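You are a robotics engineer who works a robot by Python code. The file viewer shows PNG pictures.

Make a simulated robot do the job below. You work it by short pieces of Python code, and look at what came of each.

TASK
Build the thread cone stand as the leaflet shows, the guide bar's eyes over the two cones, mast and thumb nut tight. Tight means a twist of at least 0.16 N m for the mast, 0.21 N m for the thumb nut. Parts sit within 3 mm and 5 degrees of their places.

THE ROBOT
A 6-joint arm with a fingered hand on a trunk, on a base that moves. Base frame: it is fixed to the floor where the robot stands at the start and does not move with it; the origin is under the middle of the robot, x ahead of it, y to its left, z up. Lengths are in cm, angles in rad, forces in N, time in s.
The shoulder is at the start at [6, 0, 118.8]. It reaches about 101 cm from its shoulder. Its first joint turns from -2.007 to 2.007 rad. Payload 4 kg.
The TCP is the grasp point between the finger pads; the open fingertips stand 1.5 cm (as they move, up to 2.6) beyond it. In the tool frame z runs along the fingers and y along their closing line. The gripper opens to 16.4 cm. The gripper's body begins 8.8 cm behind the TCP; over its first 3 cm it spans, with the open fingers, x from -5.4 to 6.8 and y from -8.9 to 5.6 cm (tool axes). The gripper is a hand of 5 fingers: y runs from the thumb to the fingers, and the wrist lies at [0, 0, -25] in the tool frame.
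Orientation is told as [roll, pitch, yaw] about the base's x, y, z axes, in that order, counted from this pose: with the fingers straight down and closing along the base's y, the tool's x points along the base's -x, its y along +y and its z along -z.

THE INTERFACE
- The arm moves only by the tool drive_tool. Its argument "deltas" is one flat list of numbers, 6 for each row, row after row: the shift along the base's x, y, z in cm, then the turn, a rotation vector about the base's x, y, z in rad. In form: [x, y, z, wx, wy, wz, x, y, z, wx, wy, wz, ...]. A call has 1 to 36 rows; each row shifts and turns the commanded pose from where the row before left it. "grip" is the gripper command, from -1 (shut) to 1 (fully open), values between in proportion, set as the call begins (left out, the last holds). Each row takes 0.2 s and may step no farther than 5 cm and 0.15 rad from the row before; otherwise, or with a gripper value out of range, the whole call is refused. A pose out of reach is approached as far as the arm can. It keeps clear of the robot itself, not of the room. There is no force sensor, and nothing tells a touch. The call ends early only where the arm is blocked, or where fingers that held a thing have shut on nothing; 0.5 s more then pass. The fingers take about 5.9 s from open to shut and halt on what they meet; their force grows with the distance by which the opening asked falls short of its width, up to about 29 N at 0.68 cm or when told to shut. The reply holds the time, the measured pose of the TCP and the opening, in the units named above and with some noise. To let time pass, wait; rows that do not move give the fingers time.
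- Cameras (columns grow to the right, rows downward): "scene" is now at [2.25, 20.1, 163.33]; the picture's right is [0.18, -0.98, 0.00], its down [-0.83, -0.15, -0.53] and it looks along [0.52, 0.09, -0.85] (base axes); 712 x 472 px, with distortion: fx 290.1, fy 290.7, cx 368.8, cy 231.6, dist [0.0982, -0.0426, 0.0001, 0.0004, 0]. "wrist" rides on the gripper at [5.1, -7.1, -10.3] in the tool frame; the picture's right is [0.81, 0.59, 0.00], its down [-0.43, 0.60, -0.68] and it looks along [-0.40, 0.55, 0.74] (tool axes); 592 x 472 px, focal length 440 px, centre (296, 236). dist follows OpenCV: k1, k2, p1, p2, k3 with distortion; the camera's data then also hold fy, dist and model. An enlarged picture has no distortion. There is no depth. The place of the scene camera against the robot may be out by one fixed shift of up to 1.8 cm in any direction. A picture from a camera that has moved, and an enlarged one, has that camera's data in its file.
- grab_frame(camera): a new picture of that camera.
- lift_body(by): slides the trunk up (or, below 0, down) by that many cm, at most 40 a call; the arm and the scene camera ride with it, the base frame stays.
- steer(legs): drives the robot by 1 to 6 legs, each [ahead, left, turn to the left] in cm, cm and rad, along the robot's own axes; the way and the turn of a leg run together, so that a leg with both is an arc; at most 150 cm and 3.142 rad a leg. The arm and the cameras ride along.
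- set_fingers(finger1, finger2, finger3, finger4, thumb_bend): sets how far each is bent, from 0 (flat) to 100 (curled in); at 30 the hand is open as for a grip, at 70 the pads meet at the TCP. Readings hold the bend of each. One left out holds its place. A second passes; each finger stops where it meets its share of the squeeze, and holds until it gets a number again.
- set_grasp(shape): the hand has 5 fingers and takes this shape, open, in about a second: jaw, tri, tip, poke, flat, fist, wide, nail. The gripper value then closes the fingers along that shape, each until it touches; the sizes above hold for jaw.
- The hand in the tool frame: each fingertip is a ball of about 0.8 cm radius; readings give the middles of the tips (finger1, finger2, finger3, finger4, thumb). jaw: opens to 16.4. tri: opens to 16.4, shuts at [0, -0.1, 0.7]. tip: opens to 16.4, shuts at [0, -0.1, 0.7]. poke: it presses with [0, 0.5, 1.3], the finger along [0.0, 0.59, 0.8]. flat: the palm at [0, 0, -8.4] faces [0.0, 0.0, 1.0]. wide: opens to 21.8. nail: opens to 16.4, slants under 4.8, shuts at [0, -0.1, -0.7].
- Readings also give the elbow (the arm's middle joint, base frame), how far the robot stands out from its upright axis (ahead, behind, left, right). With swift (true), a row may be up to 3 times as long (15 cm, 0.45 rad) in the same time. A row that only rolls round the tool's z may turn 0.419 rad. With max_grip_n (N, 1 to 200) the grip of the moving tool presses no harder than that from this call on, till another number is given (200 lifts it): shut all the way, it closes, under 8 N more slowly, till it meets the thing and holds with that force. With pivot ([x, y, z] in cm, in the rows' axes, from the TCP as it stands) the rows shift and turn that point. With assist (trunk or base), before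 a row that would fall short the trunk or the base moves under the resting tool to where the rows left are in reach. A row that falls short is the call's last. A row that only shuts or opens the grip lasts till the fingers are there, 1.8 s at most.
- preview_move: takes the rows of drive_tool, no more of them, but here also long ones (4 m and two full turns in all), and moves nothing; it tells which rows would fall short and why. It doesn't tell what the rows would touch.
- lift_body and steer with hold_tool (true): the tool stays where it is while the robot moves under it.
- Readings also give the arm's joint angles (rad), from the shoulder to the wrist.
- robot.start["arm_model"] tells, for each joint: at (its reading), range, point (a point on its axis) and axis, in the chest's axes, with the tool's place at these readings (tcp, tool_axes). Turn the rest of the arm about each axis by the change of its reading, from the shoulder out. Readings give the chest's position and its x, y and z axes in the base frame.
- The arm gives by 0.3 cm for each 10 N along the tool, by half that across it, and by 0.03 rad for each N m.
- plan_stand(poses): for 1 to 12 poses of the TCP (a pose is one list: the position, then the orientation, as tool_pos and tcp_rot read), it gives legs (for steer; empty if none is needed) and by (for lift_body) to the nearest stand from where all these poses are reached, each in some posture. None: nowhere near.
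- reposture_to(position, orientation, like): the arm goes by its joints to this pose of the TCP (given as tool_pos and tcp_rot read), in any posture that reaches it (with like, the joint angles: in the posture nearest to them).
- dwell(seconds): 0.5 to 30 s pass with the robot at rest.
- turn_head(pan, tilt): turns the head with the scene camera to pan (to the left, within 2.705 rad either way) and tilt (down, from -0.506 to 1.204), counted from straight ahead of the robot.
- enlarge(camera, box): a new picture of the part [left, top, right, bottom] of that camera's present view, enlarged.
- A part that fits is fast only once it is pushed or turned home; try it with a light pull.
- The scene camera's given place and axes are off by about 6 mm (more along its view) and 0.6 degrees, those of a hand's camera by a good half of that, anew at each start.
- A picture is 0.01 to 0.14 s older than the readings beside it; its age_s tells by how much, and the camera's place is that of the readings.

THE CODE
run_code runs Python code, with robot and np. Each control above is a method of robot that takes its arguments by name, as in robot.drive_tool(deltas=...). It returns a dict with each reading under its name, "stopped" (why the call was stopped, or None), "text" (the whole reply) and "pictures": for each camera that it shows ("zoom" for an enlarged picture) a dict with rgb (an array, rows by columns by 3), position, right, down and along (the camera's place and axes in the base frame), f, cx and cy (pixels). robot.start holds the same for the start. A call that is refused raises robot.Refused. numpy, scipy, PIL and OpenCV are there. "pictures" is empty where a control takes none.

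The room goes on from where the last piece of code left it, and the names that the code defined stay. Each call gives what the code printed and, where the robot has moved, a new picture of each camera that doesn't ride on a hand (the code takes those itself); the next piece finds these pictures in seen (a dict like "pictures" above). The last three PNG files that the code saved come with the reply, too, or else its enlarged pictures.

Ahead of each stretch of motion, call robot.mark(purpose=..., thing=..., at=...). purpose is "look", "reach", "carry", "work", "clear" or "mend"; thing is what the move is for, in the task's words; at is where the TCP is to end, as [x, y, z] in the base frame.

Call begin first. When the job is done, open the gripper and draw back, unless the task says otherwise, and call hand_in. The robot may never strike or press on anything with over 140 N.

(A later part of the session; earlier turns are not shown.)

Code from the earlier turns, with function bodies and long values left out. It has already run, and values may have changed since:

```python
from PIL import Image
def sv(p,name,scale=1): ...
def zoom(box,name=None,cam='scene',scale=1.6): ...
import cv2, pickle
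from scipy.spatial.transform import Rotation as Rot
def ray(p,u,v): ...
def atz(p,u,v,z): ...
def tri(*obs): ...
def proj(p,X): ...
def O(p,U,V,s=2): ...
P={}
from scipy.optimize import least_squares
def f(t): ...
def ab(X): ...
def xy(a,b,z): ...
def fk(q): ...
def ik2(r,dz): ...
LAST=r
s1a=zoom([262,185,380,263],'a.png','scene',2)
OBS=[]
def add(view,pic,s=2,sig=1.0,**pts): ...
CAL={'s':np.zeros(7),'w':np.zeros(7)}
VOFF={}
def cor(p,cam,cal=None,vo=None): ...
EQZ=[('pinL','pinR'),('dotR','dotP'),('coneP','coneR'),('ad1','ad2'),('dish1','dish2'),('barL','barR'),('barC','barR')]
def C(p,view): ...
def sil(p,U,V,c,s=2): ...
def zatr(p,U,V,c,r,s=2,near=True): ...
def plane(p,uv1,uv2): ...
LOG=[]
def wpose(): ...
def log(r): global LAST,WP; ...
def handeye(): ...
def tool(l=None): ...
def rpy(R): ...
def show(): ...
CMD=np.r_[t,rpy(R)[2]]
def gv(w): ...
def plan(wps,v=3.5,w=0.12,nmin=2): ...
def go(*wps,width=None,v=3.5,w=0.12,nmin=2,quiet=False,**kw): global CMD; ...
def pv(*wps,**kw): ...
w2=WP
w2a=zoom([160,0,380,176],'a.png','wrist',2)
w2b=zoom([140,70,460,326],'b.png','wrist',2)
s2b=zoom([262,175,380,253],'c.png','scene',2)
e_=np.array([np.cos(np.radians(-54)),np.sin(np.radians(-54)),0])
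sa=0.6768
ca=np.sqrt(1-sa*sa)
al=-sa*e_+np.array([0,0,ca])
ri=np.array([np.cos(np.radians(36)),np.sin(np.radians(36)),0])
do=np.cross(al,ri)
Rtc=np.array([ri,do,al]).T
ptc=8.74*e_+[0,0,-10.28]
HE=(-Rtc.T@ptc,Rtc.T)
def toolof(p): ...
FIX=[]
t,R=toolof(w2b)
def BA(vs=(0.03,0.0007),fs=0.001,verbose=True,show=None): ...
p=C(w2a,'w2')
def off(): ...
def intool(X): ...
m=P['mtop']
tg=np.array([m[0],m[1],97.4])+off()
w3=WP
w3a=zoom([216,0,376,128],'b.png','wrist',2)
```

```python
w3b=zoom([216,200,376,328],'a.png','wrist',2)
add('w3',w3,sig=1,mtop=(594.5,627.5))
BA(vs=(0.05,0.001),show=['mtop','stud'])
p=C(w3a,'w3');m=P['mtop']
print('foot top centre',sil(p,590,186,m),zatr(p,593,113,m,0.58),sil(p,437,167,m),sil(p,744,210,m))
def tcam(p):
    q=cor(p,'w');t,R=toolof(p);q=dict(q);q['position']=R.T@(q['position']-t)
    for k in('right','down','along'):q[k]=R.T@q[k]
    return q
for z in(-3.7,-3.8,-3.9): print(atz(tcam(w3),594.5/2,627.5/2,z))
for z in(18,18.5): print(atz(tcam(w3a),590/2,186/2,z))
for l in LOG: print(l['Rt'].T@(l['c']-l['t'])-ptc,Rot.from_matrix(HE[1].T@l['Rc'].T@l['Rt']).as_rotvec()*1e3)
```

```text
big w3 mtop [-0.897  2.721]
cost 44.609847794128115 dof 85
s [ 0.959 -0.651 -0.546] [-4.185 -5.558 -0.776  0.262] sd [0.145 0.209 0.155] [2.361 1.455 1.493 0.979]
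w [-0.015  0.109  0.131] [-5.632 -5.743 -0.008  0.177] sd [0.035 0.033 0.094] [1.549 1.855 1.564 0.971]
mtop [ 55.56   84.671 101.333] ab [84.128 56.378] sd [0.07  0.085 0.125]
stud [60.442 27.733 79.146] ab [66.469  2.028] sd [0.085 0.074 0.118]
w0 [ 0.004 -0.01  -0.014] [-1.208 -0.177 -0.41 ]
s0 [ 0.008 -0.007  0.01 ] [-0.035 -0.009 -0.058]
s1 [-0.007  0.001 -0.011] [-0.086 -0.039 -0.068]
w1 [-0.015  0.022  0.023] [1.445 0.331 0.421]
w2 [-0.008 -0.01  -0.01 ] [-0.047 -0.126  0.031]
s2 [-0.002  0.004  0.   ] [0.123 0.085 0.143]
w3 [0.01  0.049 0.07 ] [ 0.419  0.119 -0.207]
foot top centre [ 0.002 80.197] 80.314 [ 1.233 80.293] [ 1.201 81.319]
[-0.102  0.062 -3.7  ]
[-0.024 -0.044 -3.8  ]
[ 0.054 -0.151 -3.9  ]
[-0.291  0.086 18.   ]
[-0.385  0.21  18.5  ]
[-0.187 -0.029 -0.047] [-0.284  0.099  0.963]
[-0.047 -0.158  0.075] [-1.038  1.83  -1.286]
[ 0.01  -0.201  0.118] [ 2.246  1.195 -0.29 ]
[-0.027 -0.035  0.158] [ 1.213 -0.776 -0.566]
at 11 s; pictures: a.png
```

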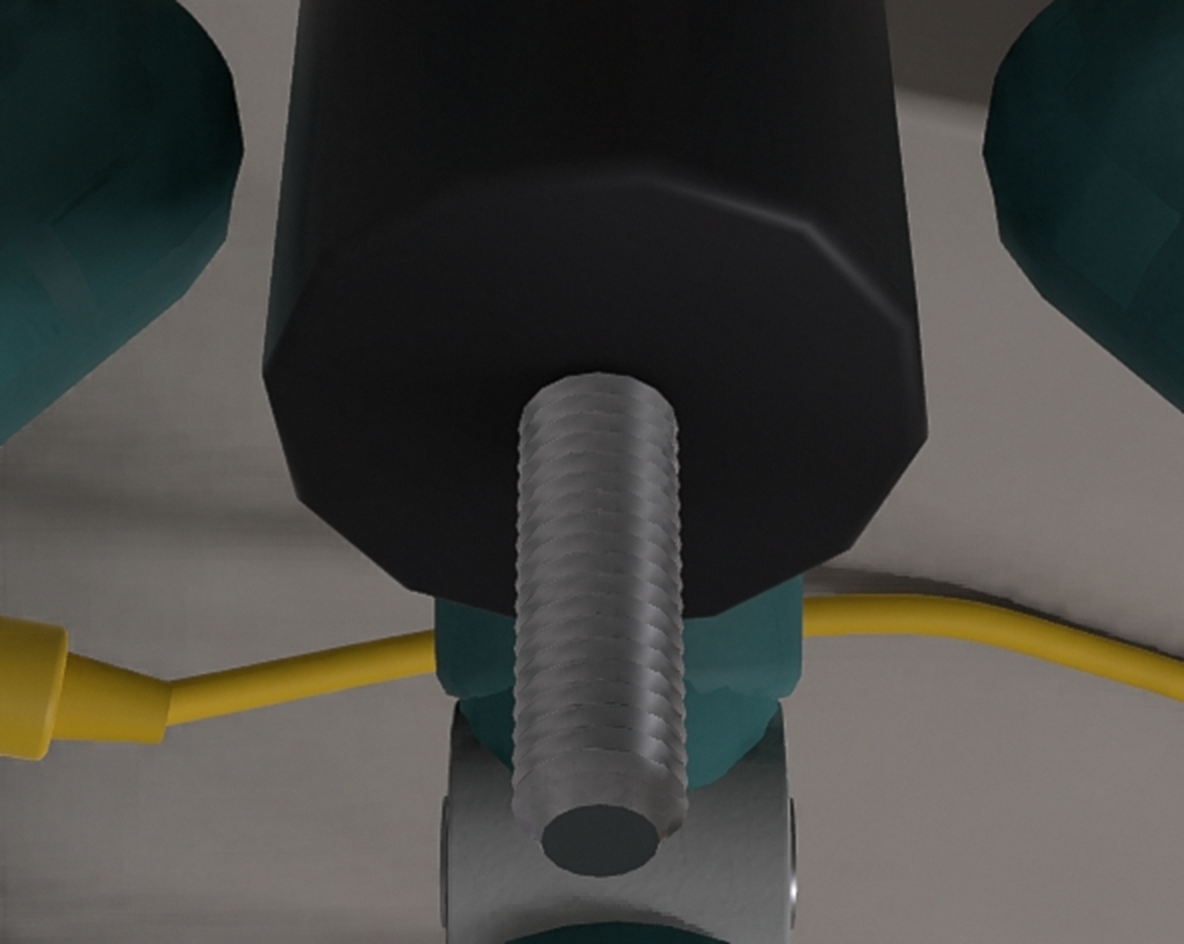

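```python
def BA(vs=(0.05,0.001),fs=0.0005,verbose=True,show=None,it=5):
    names=sorted({o['n'] for o in OBS});views=list(dict.fromkeys(o['view'] for o in OBS))
    names=[n for n in names if len({o['view'] for o in OBS if o['n']==n})>1]
    for n in names:
        if n not in P: P[n]=tri(*[(cor(o['p'],o['cam']),o['u'],o['v']) for o in OBS if o['n']==n])[0]
    G={}
    for o in OBS:
        if o['n'] in names: G.setdefault(id(o['p']),[]).append(o)
    x=np.r_[CAL['s'],CAL['w'],np.concatenate([P[n] for n in names]),np.concatenate([VOFF.get(v,np.zeros(6)) for v in views])]
    N=len(names);ix={n:14+3*i for i,n in enumerate(names)};iv={n:14+3*N+6*i for i,n in enumerate(views)};ic={'s':0,'w':7}
    blocks=[]
    for g in G.values():
        o=g[0];idx=list(range(ic[o['cam']],ic[o['cam']]+7))+list(range(iv[o['view']],iv[o['view']]+6))+[ix[k['n']]+j for k in g for j in range(3)]
        def fn(y,g=g,o=o): return ((proj(cor(o['p'],o['cam'],y[:7],y[7:13]),y[13:].reshape(-1,3))-[[k['u'],k['v']] for k in g])/np.array([[k['sig']] for k in g])).ravel()
        blocks.append((idx,fn,[o['view']+' '+k['n'] for k in g for _ in(0,1)]))
    for p,Xf,uv,sg in FIX: blocks.append((list(range(7,14)),lambda y,p=p,Xf=Xf,uv=uv,sg=sg:(proj(cor(p,'w',y),Xf)[0]-uv)/sg,['fix']*2))
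    blocks.append((list(range(14)),lambda y:y/np.array([1.2,1.2,1.3,.01,.01,.01,fs,.3,.3,.4,.006,.006,.006,fs]),None))
    for v in views: blocks.append((list(range(iv[v],iv[v]+6)),lambda y:y/np.array([vs[0]]*3+[vs[1]]*3),None))
    for a,b in EQZ:
        if a in ix and b in ix: blocks.append(([ix[a]+2,ix[b]+2],lambda y:np.array([(y[0]-y[1])/.01]),None))
    for _ in range(it):
        H=np.zeros((len(x),len(x)));gr=np.zeros(len(x));cost=0;nr=0;big=[]
        for idx,fn,lab in blocks:
            y=x[idx];r0=fn(y);J=np.array([(fn(y+np.eye(len(y))[j]*1e-6)-r0)/1e-6 for j in range(len(y))]).T
            w=np.minimum(1,2.5/np.maximum(np.abs(r0),1e-9)) if lab else np.ones(len(r0))
            np.add.at(H,np.ix_(idx,idx),J.T@(J*w[:,None]));np.add.at(gr,idx,J.T@(w*r0));cost+=(w*r0*r0).sum();nr+=len(r0)
            if lab: big+=[(l,round(e,1)) for l,e in zip(lab,r0) if abs(e)>2.5]
        dx=np.linalg.solve(H,gr);x=x-dx
        if np.abs(dx).max()<1e-3:break
    sd=np.sqrt(np.diag(np.linalg.inv(H)));CAL['s']=x[:7];CAL['w']=x[7:14]
    for n in names:P[n]=x[ix[n]:ix[n]+3]
    for v in views:VOFF[v]=x[iv[v]:iv[v]+6]
    if verbose:
        print('cost',round(cost,1),'dof',nr-len(x),big)
        print('s',CAL['s'][:3],CAL['s'][3:6]*1e3,'sd',sd[:3],sd[3:6]*1e3);print('w',CAL['w'][:3],CAL['w'][3:6]*1e3,'sd',sd[7:10],sd[10:13]*1e3)
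        for n in names:
            if show is None or n in show: print(n,P[n],'ab',ab(P[n])[:2],'sd',sd[ix[n]:ix[n]+3])
        for v in views[-5:]: print(v,VOFF[v][:3],VOFF[v][3:]*1e3)
add('w3',w3a,sig=3,mfoot=(590,187));add('s2',s2b,sig=2,mfoot=(561,736));add('s1',s1a,sig=2,mfoot=(556,615))
add('w3',w3,sig=2,tabFL=(268,161))
BA()
def tool2(view,p):
    t,R=toolof(p);vo=VOFF[view];c=cor(p,'w')['position'];Rv=Rot.from_rotvec(vo[3:]).as_matrix()
    return c+vo[:3]+Rv@(t-c),Rv@R
t,R=tool2('w3',w3);print(t,rpy(R),R.T@(P['mtop']-t),R.T@(P['mfoot']-t))
```

```text
cost 41.1 dof 90 []
s [ 0.905 -0.655 -0.54 ] [-5.948 -5.426 -2.825] sd [0.138 0.199 0.125] [2.18  1.373 1.359]
w [-0.052  0.14   0.122] [-3.539 -3.189 -0.752] sd [0.032 0.03  0.09 ] [1.255 1.57  1.493]
ad1 [77.583 21.18  80.538] ab [ 79.71  -10.679] sd [0.092 0.077 0.111]
ad2 [64.696 75.839 80.539] ab [89.108 44.687] sd [0.096 0.084 0.112]
barC [70.563 43.941 77.912] ab [82.1  13.02] sd [0.086 0.075 0.115]
barL [67.396 51.074 77.911] ab [81.959 20.823] sd [0.085 0.075 0.115]
barR [73.734 36.811 77.912] ab [82.247  5.218] sd [0.088 0.075 0.115]
coneP [55.438  8.593 86.651] ab [ 54.412 -13.657] sd [0.07  0.069 0.112]
coneR [50.049 20.226 86.65 ] ab [53.974 -0.844] sd [0.062 0.067 0.112]
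dish1 [43.541 30.595 76.031] ab [52.015 11.24 ] sd [0.064 0.067 0.12 ]
dish2 [86.086 25.436 76.03 ] ab [ 89.199 -10.067] sd [0.109 0.084 0.119]
dotP [55.676 29.73  77.197] ab [62.856  5.722] sd [0.072 0.067 0.113]
dotR [57.389 23.561 77.197] ab [62.034 -0.627] sd [0.073 0.067 0.113]
mfoot [55.387 84.831 78.957] ab [84.031 56.593] sd [0.066 0.078 0.166]
mtop [ 55.462  84.778 101.076] ab [84.08  56.515] sd [0.061 0.072 0.099]
nut [76.96  32.107 77.725] ab [83.388 -0.371] sd [0.091 0.077 0.116]
pinL [58.217 35.234 84.594] ab [67.339  9.804] sd [0.064 0.067 0.106]
pinR [62.414 20.205 84.594] ab [65.357 -5.674] sd [0.068 0.069 0.106]
stud [60.322 27.72  79.088] ab [66.354  2.063] sd [0.073 0.069 0.112]
tabFL [61.867 96.129 75.759] ab [94.397 64.479] sd [0.086 0.131 0.228]
washer [66.086 55.678 77.528] ab [82.543 25.574] sd [0.088 0.079 0.121]
s1 [-0.021  0.009 -0.028] [-0.     0.039 -0.071]
w1 [-0.038  0.05   0.015] [1.335 0.843 0.512]
w2 [-0.008 -0.013 -0.009] [0.195 0.166 0.187]
s2 [-0.006  0.01  -0.   ] [0.196 0.294 0.217]
w3 [ 0.042 -0.006  0.009] [-0.284 -0.346 -0.139]
[55.538 84.556 97.441] [0.002 0.006 1.297] [-0.171  0.14  -3.636] [-0.334  0.186 18.483]
at 11 s; pictures: none, as the robot has not moved
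```

```python
r=robot.drive_tool(deltas=[-0.08,0.2,0,0,0,0]+[0]*6*4,grip=-1);CMD[:2]+=[-0.08,0.2];log(r);show();print(r['text'])
w4=WP;sv(w4,'a.png',2)
w4a=zoom([216,0,376,128],'b.png','wrist',2)
```

```text
t 12.0 tool [55.37  84.802 97.312] rpy [0.0023, 0.0047, 1.2979] | read [55.33, 84.74, 97.37] [0.001, 0.005, 1.298] w 2.36 stop None
   cmd [55.552 84.923 97.236  1.3  ] q [-0.833, 1.025, 0.0, 1.079, 0.0, 1.042, -1.887] trunk [-77.6, 21.4]
clock: 12.0
tool_pos: [55.33, 84.74, 97.37]
tcp_rot: [0.001, 0.005, 1.298]
grip_width: 2.36
shape: jaw
bend: [66.0, 66.0, 66.0, 66.0, 64.0]
fingertips: [[1.74, -0.51, 0.59], [0.95, 1.33, 0.5], [-1.03, 1.27, 0.63], [-1.64, -0.47, 0.63], [0.04, -1.89, 0.46]]
joint angles: [-0.833, 1.025, 0.0, 1.079, 0.0, 1.042, -1.887]
elbow: [34.72, 53.76, 140.19]
joints allow a turn about the tool's z of: [4.887, -1.047]
trunk travel left (down, up): [-77.6, 21.4]
robot x, y, heading: [10.96, 26.19, 0.15]
stands out: [59.3, 34.2, 57.3, 31.0]
chest position: [11.11, 26.69, 124.81]
chest axes: [[0.9887, 0.1502, -0.0016], [-0.1502, 0.9887, -0.003], [0.0011, 0.0032, 1.0]]
head pan, tilt: [0.178, 1.007]
at 12 s; pictures: scene, a.png, b.png
```

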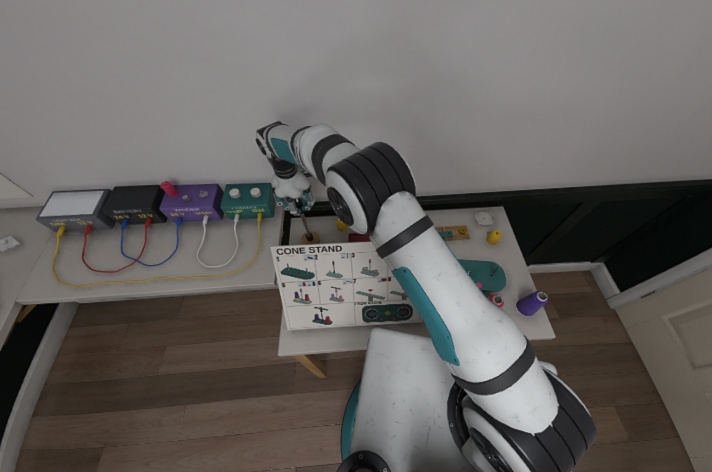

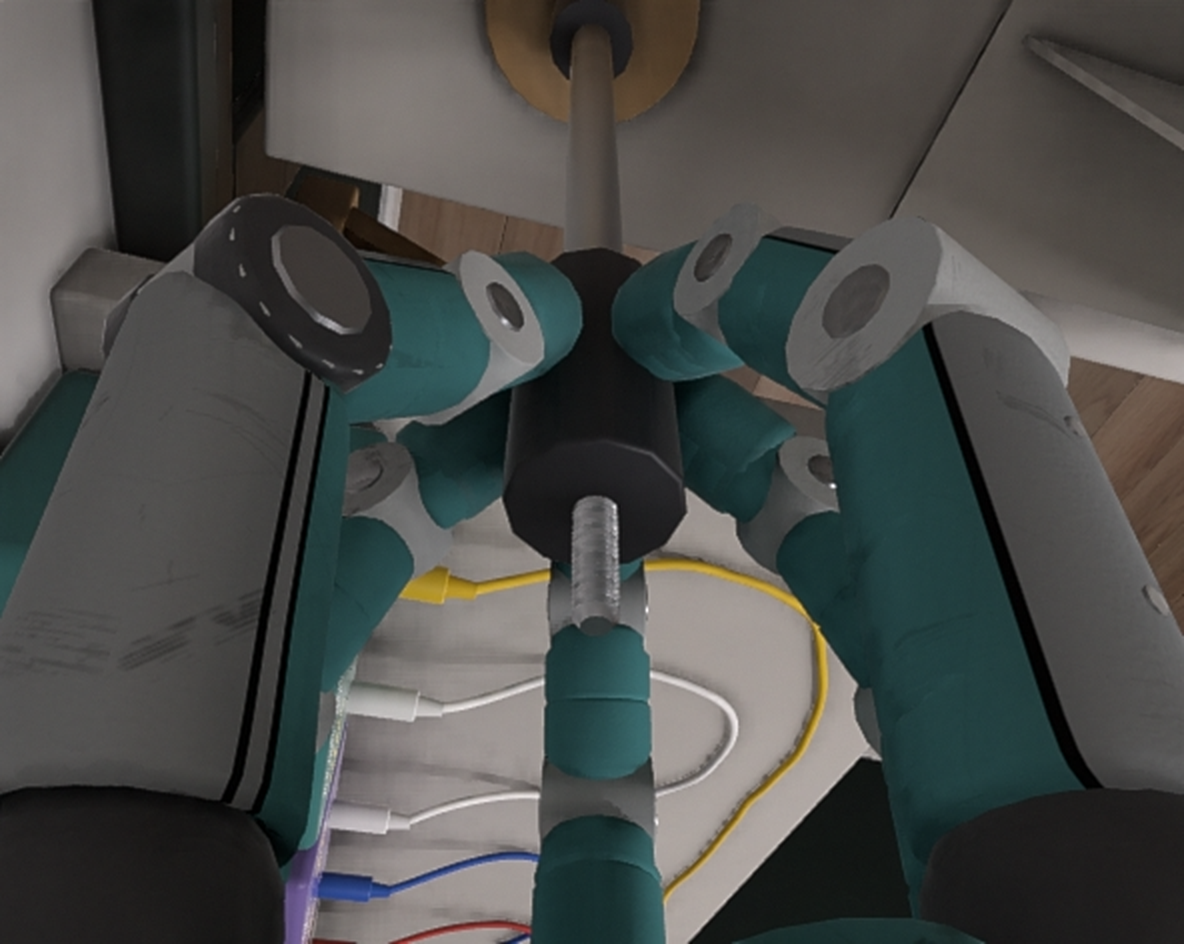

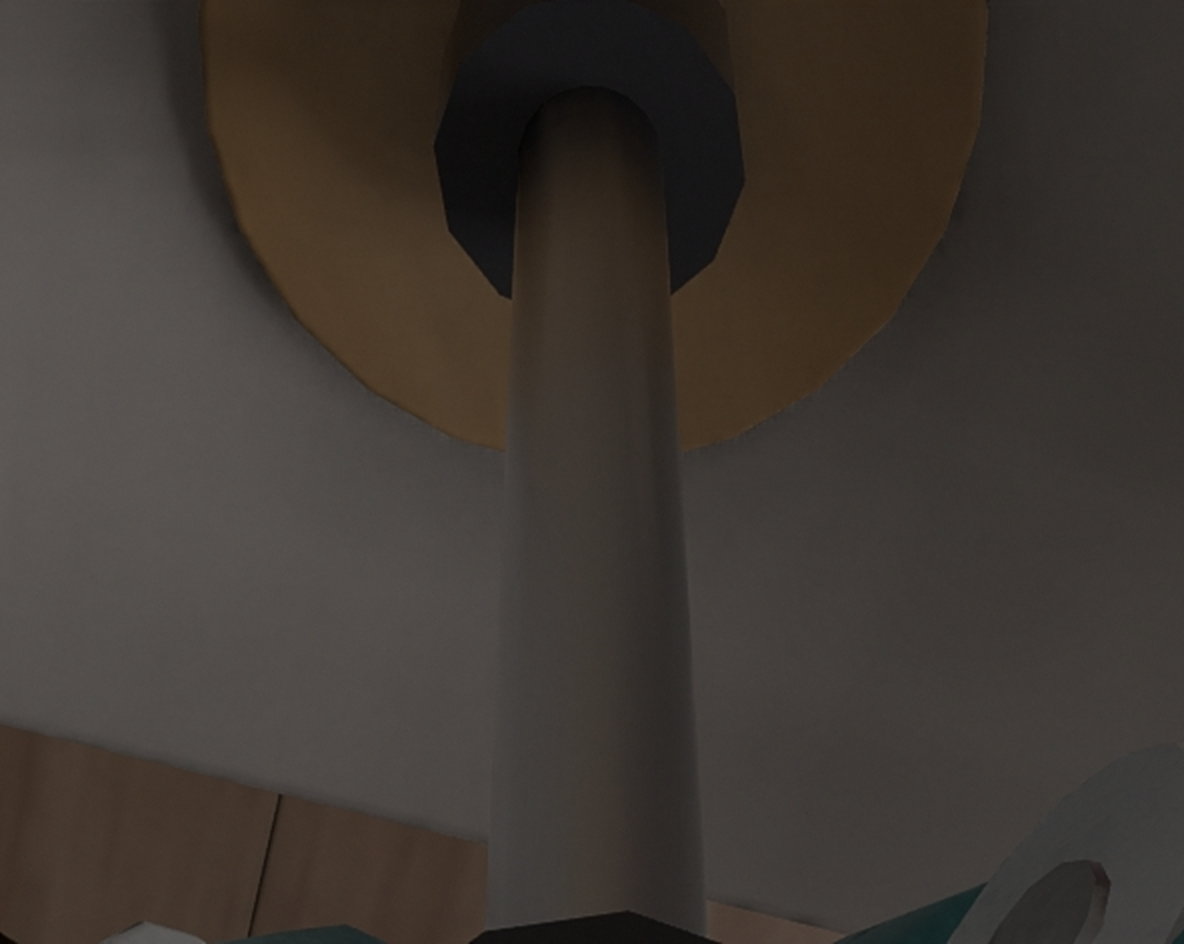

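```python
robot.mark(purpose='carry',thing='mast',at=[60.3,27.7,100.5])
r=go(CMD+[0,0,5,0],v=1.5)
w5=WP;sv(w5,'a.png',2)
s5=zoom([262,175,380,253],'b.png','scene',2)
```

```text
t 13.6 tool [ 55.494  84.821 102.173] rpy [-0.0001, 0.0052, 1.2961] | read [55.38, 84.94, 102.37] [0.001, 0.005, 1.298] w 2.36 stop None
   cmd [ 55.552  84.923 102.236   1.3  ] q [-0.831, 0.958, 0.0, 1.072, 0.0, 1.115, -1.888] trunk [-77.6, 21.4]
at 14 s; pictures: scene, a.png, b.png
```

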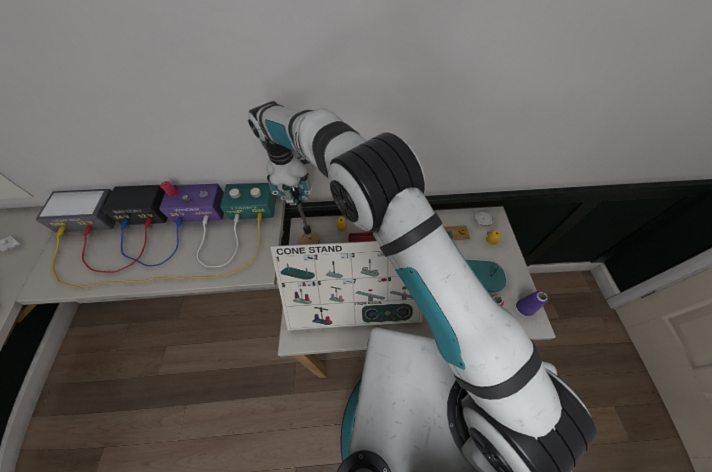

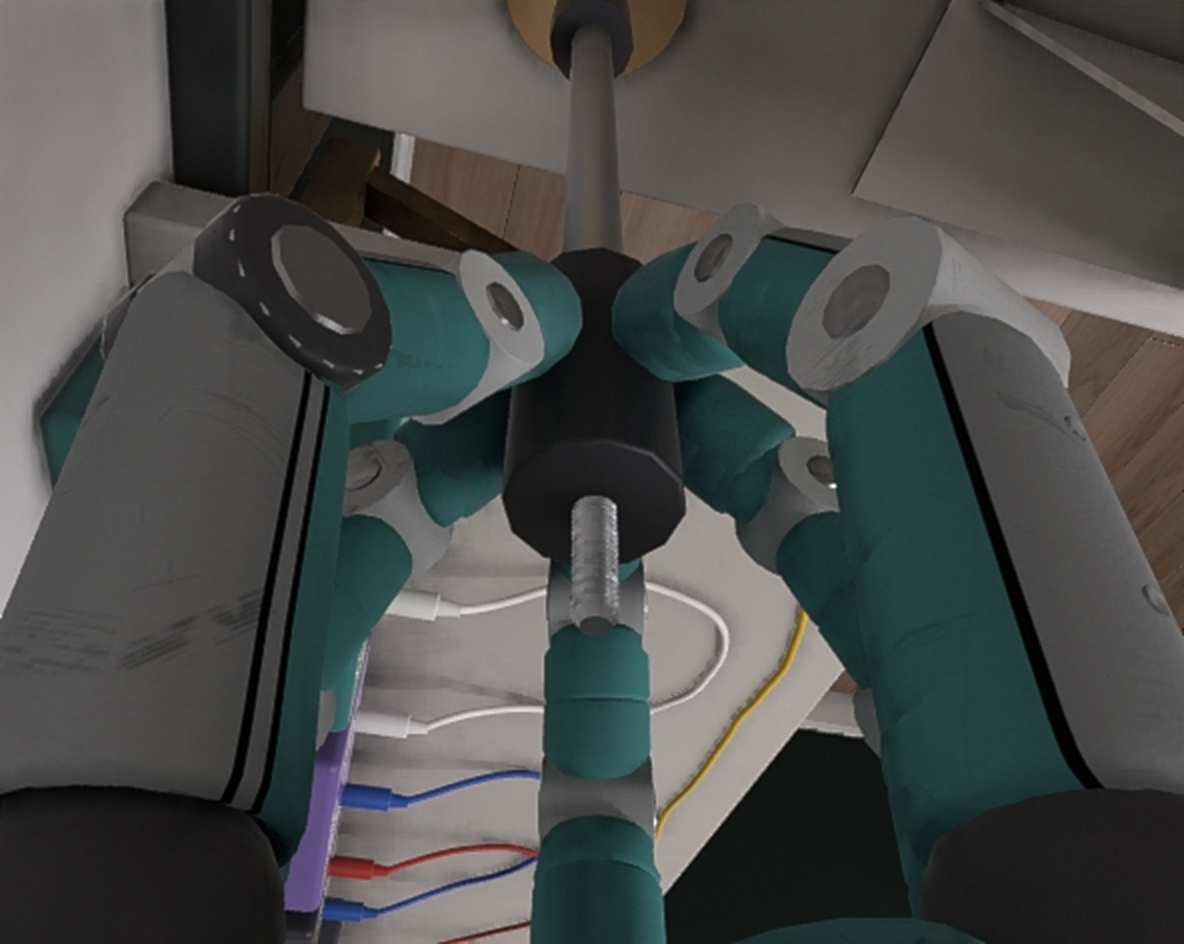

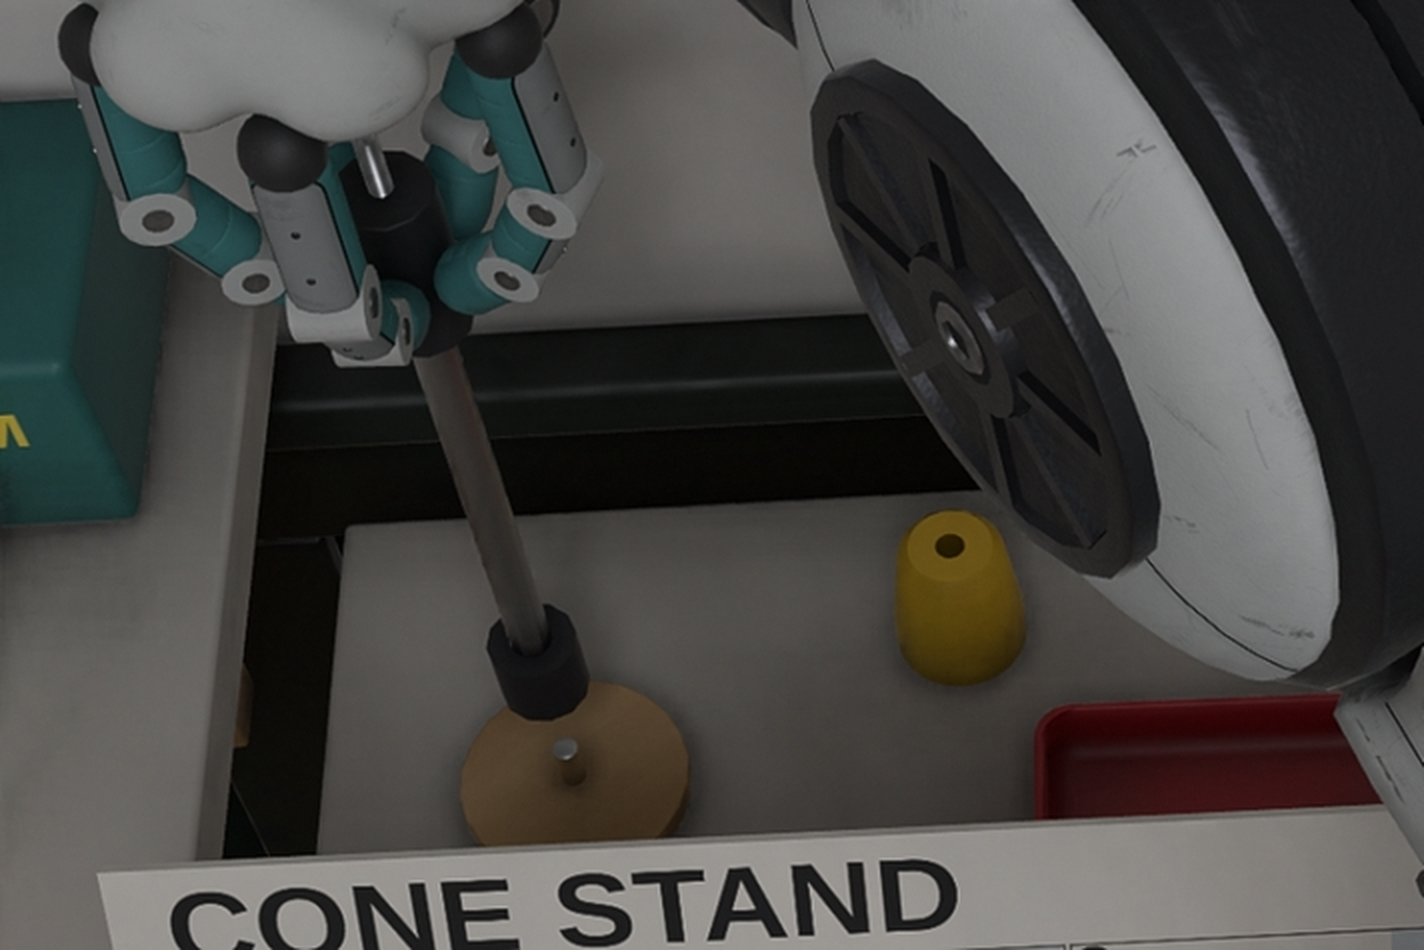

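```python
m=P['stud']
wps=[[*xy(82,42,106),1.3],[*xy(78,14,106.5),1.3],[*xy(67.5,2.5,104),1.3],[m[0]+.1,m[1],100.6,1.3]]
Q=pv(*wps,v=3)
r=go(*wps,v=3)
w6=WP;sv(w6,'a.png',2)
w6a=zoom([216,0,376,128],'b.png','wrist',2)
s6=zoom([410,228,528,307],'c.png','scene',2)
```

```text
24 every row is in reach
fingertips at the last pose, as now bent (base frame): [[60.4, 25.9, 100.1], [58.8, 27.1, 100.1], [59.4, 29.0, 100.1], [61.3, 29.2, 100.1], [62.2, 27.2, 100.2]]
t 19.5 tool [ 60.446  27.714 100.545] rpy [0.0023, 0.0042, 1.2987] | read [60.37, 27.72, 100.63] [0.001, 0.005, 1.298] w 2.36 stop None
   cmd [ 60.422  27.72  100.6     1.3  ] q [0.134, 0.377, 0.0, 2.14, -0.007, 0.625, -2.848] trunk [-77.6, 21.4]
at 19 s; pictures: scene, a.png, b.png, c.png
```

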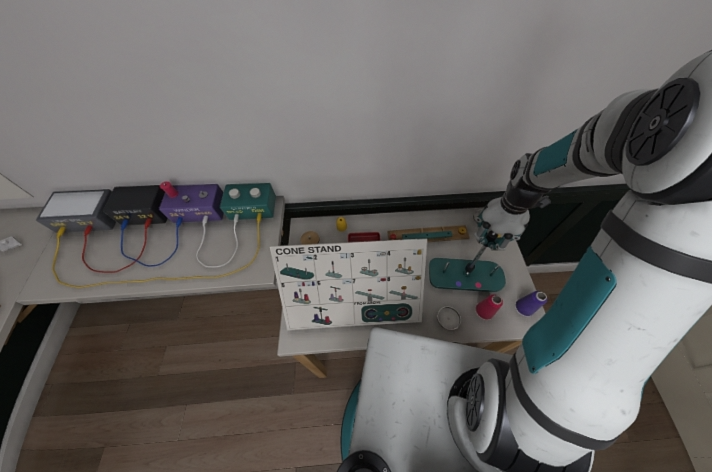

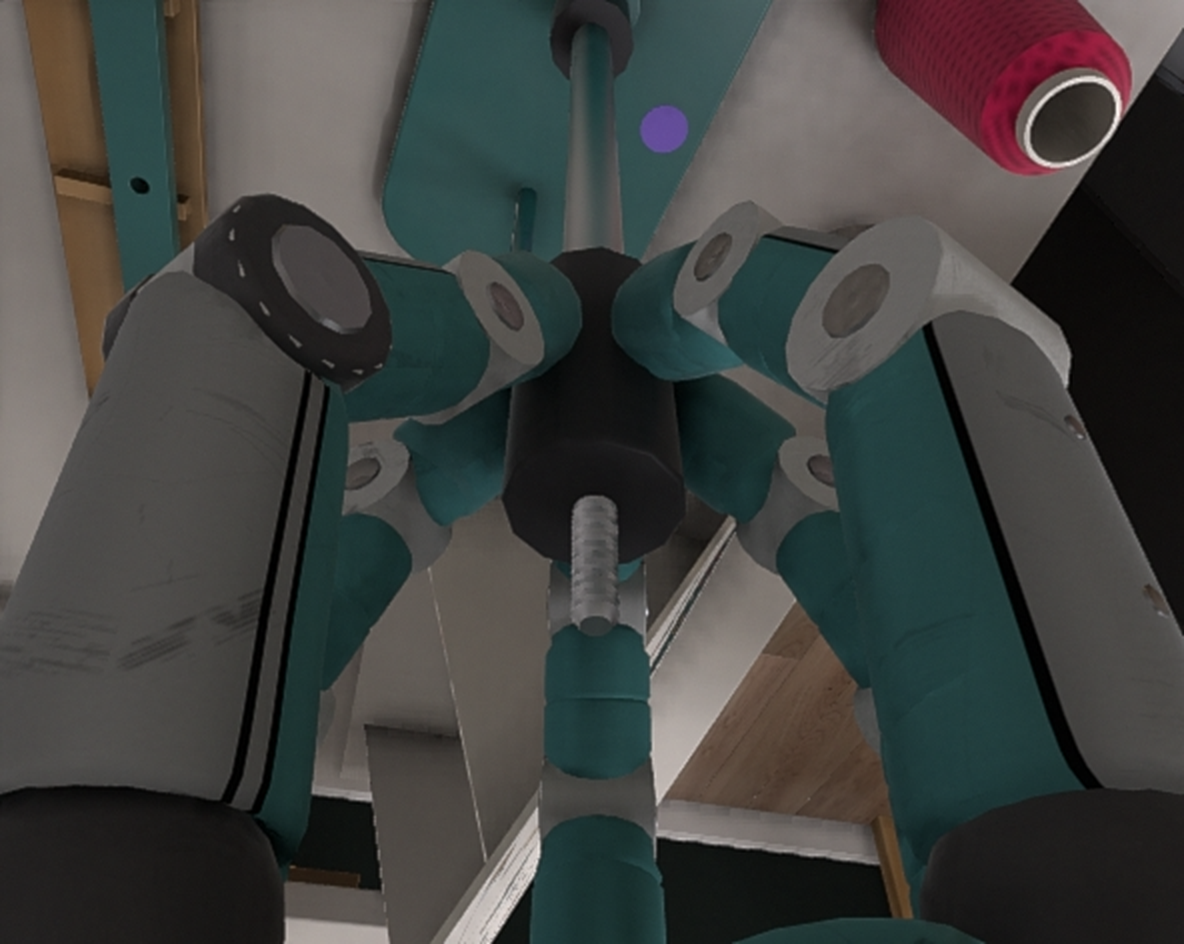

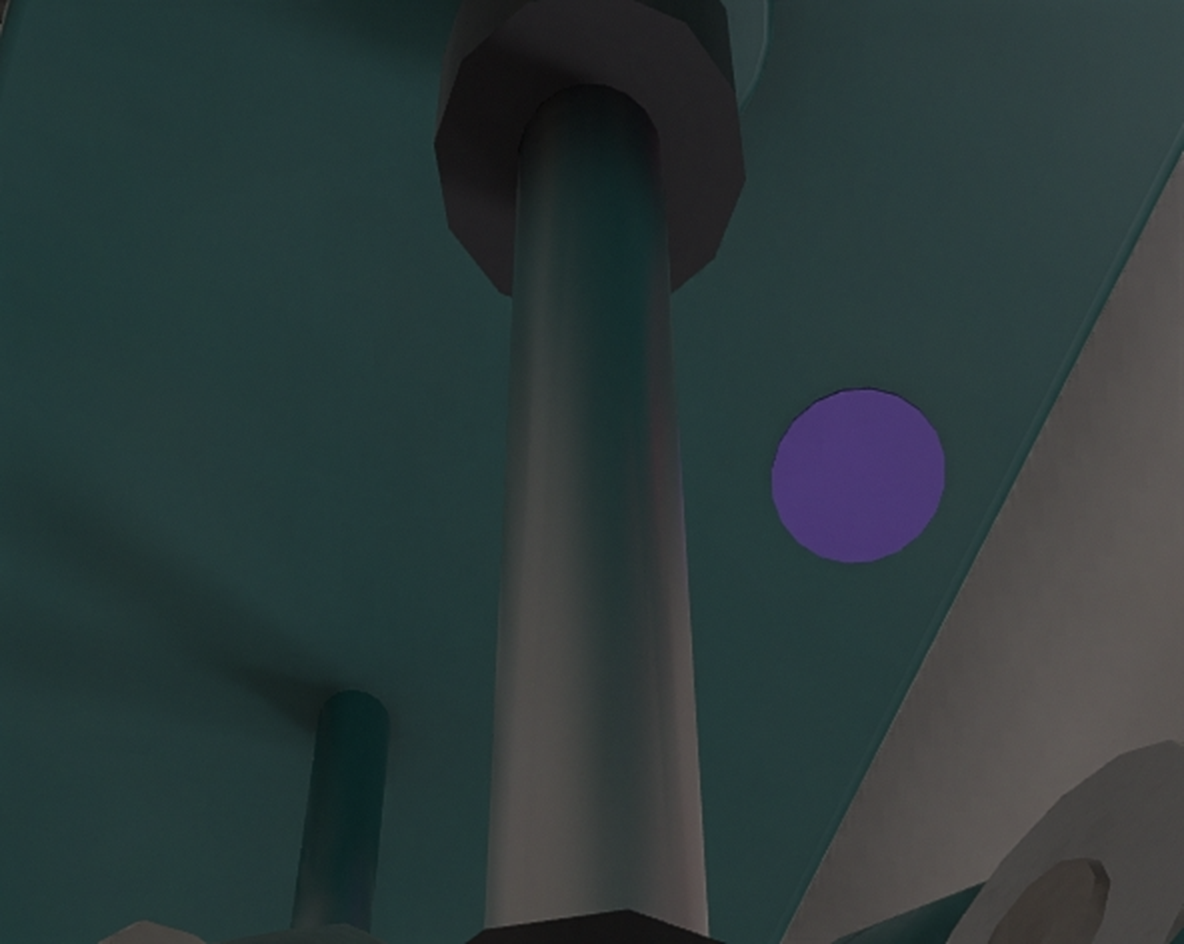

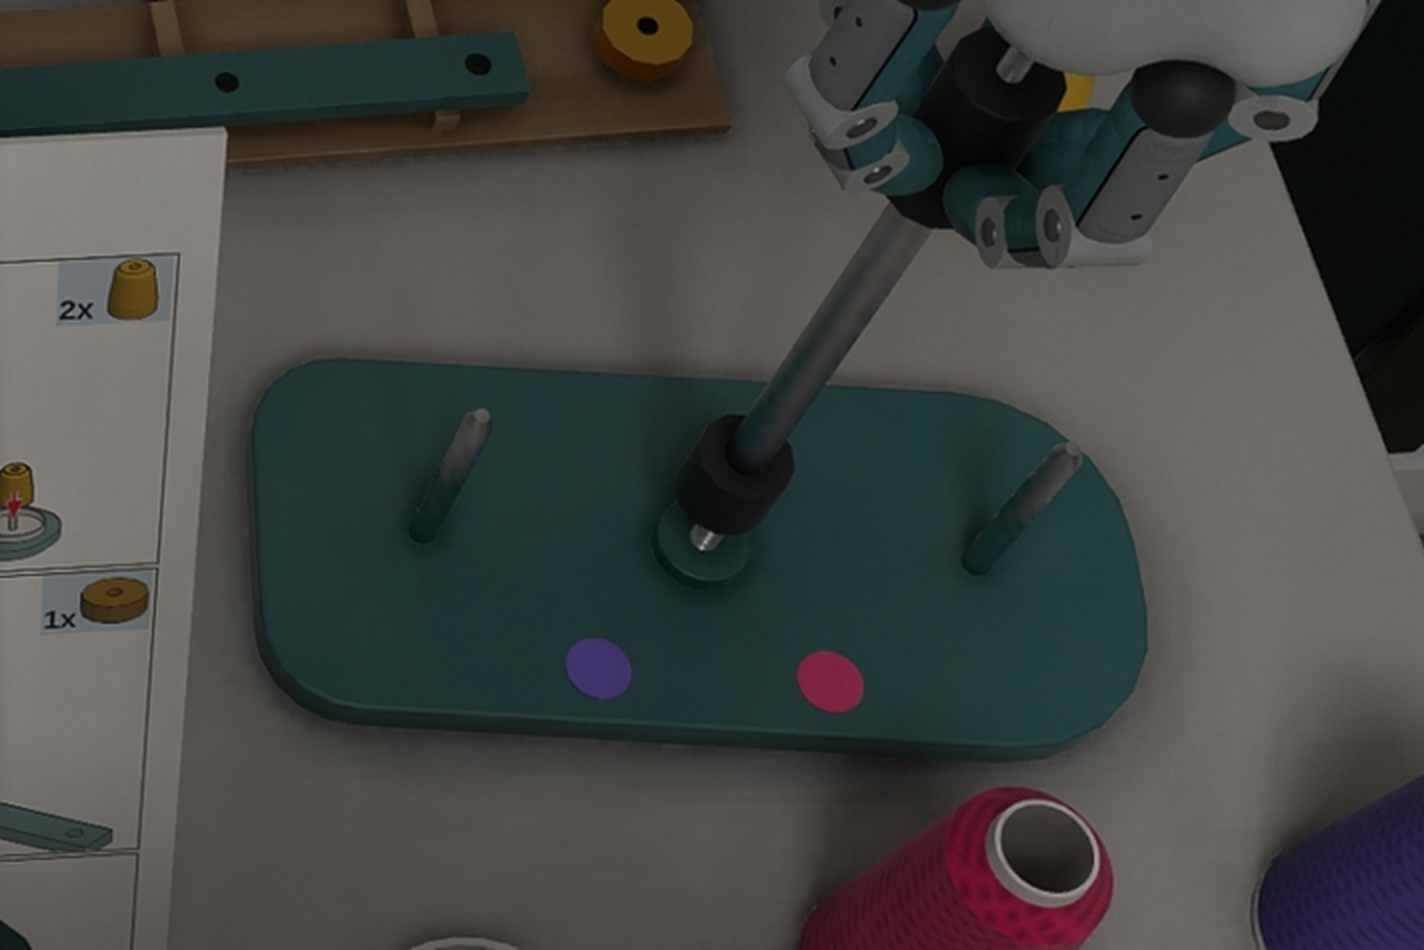

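```python
def crop(p,U,V,half=80,s=2,out=900,gam=0.6,curves=(),marks=(),pc=None):
    k=out/(2*half/s);u0=U/s-half/s;v0=V/s-half/s
    M=np.array([[1/k,0,u0+.5/k-.5],[0,1/k,v0+.5/k-.5]])
    im=cv2.warpAffine(np.asarray(p['rgb']).astype(np.float32),M,(out,out),flags=cv2.INTER_CUBIC|cv2.WARP_INVERSE_MAP)
    im=np.clip(im/np.percentile(im,99.5),0,1)**gam;im=np.ascontiguousarray((im*255).astype(np.uint8))
    for X in curves:
        for q in (proj(pc,X)-[u0,v0])*k: cv2.circle(im,(int(q[0]),int(q[1])),1,(0,255,0),-1)
    for X in marks:
        q=(proj(pc,X)[0]-[u0,v0])*k;cv2.drawMarker(im,(int(q[0]),int(q[1])),(255,0,0),cv2.MARKER_CROSS,14,1)
    return im
def svc(name,*ims): Image.fromarray(np.concatenate(ims,1)).save(name)
def circ(c,r,n=60,z=None):
    a=np.linspace(0,2*np.pi,n,endpoint=False);return np.c_[c[0]+r*np.cos(a),c[1]+r*np.sin(a),np.full(n,c[2] if z is None else z)]
def zat(X,cam='wrist',w=100):
    p=WP if cam=='wrist' else robot.grab_frame(camera='scene')['pictures']['scene']
    u,v=proj(cor(p,cam[0]),X)[0];H,W=p['rgb'].shape[:2]
    if cam=='scene': w=max(w,118)
    h=w*H/W;l=np.clip(u-w/2,0,W-w);t=np.clip(v-h/2,0,H-h)
    return zoom([l,t,l+w,t+h],None,cam)
w6b=zat(P['barC']);w6c=zat(P['coneR'])
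svc('a.png',w6b['rgb'],w6c['rgb'])
svc('b.png',crop(s6,730,490,100,out=1000))
```

```text
at 19 s; pictures: a.png, b.png
```

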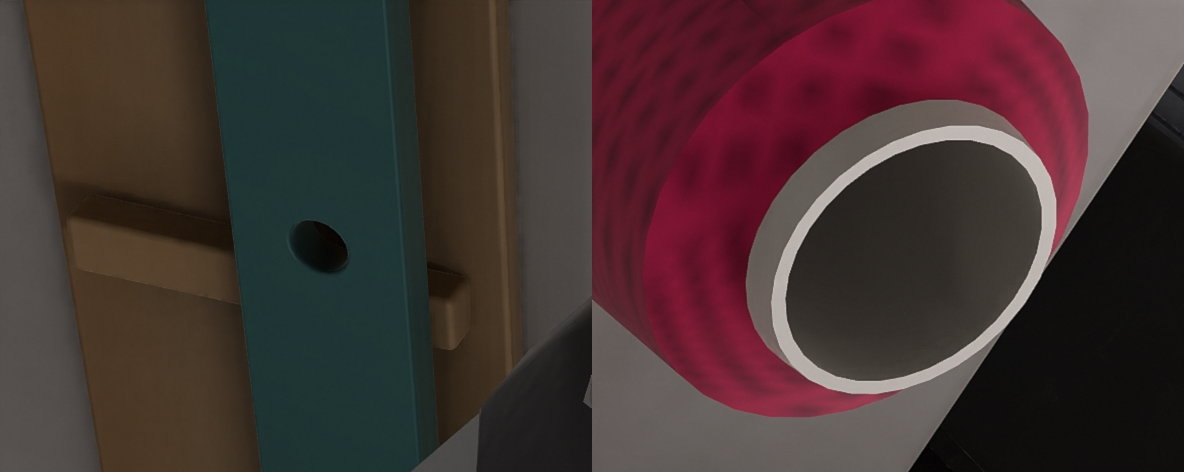

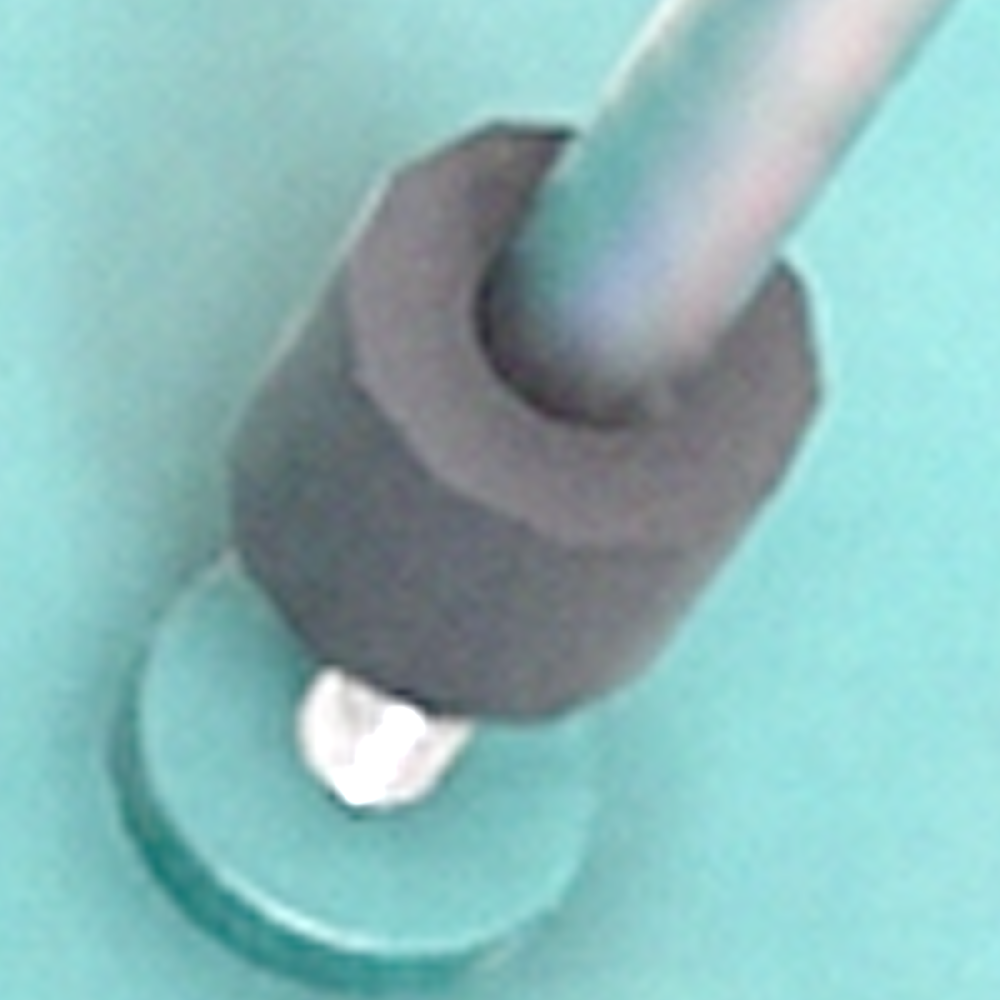

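```python
def bbc(p,l,r,t,b,z,s=2,cam='w'):
    q=cor(p,cam);c0=atz(q,(l+r)/2/s,(t+b)/2/s,z)
    def f(x):
        uv=proj(q,circ([x[0],x[1],z],x[2],360))*s;return [uv[:,0].min()-l,uv[:,0].max()-r,uv[:,1].min()-t,uv[:,1].max()-b]
    so=least_squares(f,[c0[0],c0[1],1.]);x=so.x;print('  circle r',round(x[2],3),'res',so.fun)
    return tuple(proj(q,[x[0],x[1],z])[0]*s)
add('w6',w6b,s=1,sig=1,barC=(318,247));add('w6',w6c,s=1,sig=1.5,coneR=bbc(w6c,179,464,125,394,86.65,s=1))
add('w6',w6a,sig=1.5,dotP=bbc(w6a,772,945,389,563,77.2),f6=(590,161))
add('s6',s6,barC=(227,82),barR=(478,64),nut=(647.5,26),pinL=(482,415),pinR=(1072,449),dotP=(599,668.5),dotR=(830.5,682),coneR=(1047,847),f6=(747.2,457))
BA(show=['f6','stud','pinL','pinR','mfoot'])
t,R=tool2('w6',w6);print(t,rpy(R),R.T@(P['f6']-t),P['stud']-P['f6'])
p=C(s6,'s6');f6=P['f6'];st=P['stud']
print('foot bottom',zatr(p,630+340/5,390+675/5,f6,1.22),'head top',sil(p,1010,72,f6))
svc('a.png',crop(s6,730,490,100,out=800,pc=p,curves=[circ(f6,1.24),circ(f6-[0,0,2],1.24),circ(st,1.27,z=77.65),circ(st,.39,z=77.65)]),crop(w6a,600,150,220,out=800,pc=C(w6a,'w6'),curves=[circ(f6,1.24),circ(st,1.27,z=77.65)]))
```

```text
circle r 1.244 res [-0.154  0.15   0.156 -0.167]
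  circle r 0.901 res [-0.371  0.371  0.366 -0.379]
cost 59.8 dof 113 [('s0 pinL', np.float64(-2.5))]
s [ 0.881 -0.679 -0.678] [-6.305 -4.62  -2.262] sd [0.119 0.166 0.107] [1.83  1.233 1.26 ]
w [-0.037  0.145 -0.022] [-3.225 -3.986 -0.697] sd [0.031 0.029 0.08 ] [1.122 1.432 1.285]
f6 [60.625 27.754 82.321] ab [66.647  1.976] sd [0.049 0.053 0.09 ]
mfoot [55.426 84.779 78.92 ] ab [84.047 56.53 ] sd [0.064 0.074 0.163]
pinL [58.14  35.139 84.737] ab [67.231  9.746] sd [0.048 0.052 0.082]
pinR [62.316 20.112 84.738] ab [65.231 -5.722] sd [0.049 0.055 0.082]
stud [60.232 27.626 79.231] ab [66.235  2.011] sd [0.054 0.055 0.088]
w2 [-0.023 -0.012 -0.001] [0.132 0.254 0.193]
s2 [-0.004  0.007  0.003] [0.087 0.216 0.107]
w3 [ 0.037 -0.015 -0.014] [-0.25  -0.305 -0.104]
w6 [ 0.078 -0.014 -0.013] [ 0.552 -1.069  0.253]
s6 [-0.021  0.011 -0.006] [0.338 0.113 0.091]
[ 60.533  27.704 100.53 ] [0.001 0.003 1.299] [-0.134 -0.101 18.209] [-0.393 -0.128 -3.09 ]
foot bottom 79.84 head top [  0.005 102.527]
at 19 s; pictures: a.png
```

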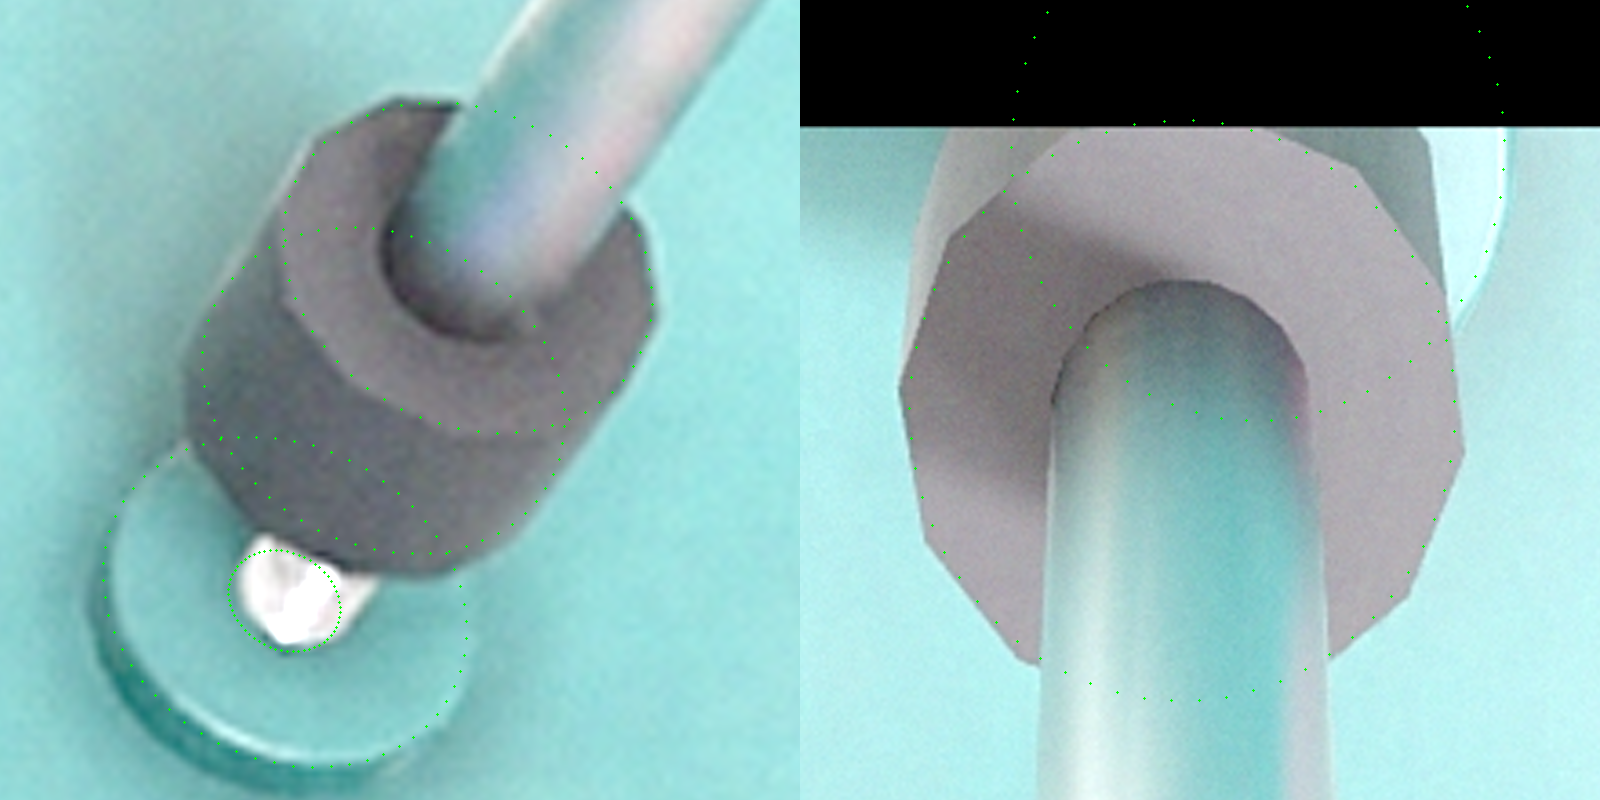

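```python
c=CMD.copy()
r=go(c+[-.405,-.135,-.25,0],c+[-.405,-.135,-1.0,0],v=0.35)
def blob(p,mask,near=None):
    n,lab,stt,cen=cv2.connectedComponentsWithStats(mask.astype(np.uint8));i=1+np.argmax(stt[1:,4]);return lab==i
def dot(p,col='P',z=None,cam='w'):
    im=cv2.GaussianBlur(p['rgb'].astype(np.float32),(0,0),1)
    f=(im[...,2]+im[...,0]-2*im[...,1]) if col=='R' else (im[...,2]-im[...,1])
    q=cor(p,cam);X=P['dot'+col];uv=proj(q,circ(X,1.5));roi=np.zeros(f.shape,np.uint8);cv2.fillPoly(roi,[uv.astype(np.int32)],1)
    v=f[roi>0];th=(np.percentile(v,85)+np.percentile(v,20))/2
    mk=blob(p,(f>th)&(roi>0));ct=max(cv2.findContours(mk.astype(np.uint8),cv2.RETR_EXTERNAL,cv2.CHAIN_APPROX_NONE)[0],key=len)[:,0]+.5
    W=np.array([atz(q,u,v,X[2]) for u,v in ct[::2]]);so=least_squares(lambda x:np.hypot(W[:,0]-x[0],W[:,1]-x[1])-x[2],[X[0],X[1],.9],loss='cauchy',f_scale=.02)
    return np.r_[so.x[:2],X[2]],so.x[2],tuple(proj(q,[so.x[0],so.x[1],X[2]])[0]*2)
def mastlook(tag):
    wa=zoom([216,0,376,128],None,'wrist');wb=zoom([216,200,376,328],None,'wrist');s=zoom([410,228,528,307],None,'scene')
    globals()['M'+tag]=(wa,wb,s,WP)
    try: print('dot',dot(wa))
    except Exception as e: print('no dot')
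    svc('a.png',wa['rgb'],wb['rgb']);svc('b.png',crop(s,730,490,100,out=800),crop(s,900,300,300,out=800))
print(dot(w6a));mastlook('7')
```

```text
t 20.8 tool [59.95  27.662 99.713] rpy [0.0018, 0.0039, 1.2974] | read [59.96, 27.68, 99.56] [0.001, 0.005, 1.298] w 2.36 stop None
   cmd [60.017 27.585 99.6    1.3  ] q [0.138, 0.387, 0.0, 2.157, -0.007, 0.599, -2.852] trunk [-77.6, 21.4]
(array([55.487, 29.634, 77.333]), np.float64(0.8911386438934044), (np.float64(858.2564444096063), np.float64(477.2946399305815)))
dot (array([55.474, 29.754, 77.333]), np.float64(0.8930116753995969), (np.float64(818.259718501067), np.float64(493.65858860400476)))
at 21 s; pictures: scene, a.png, b.png
```

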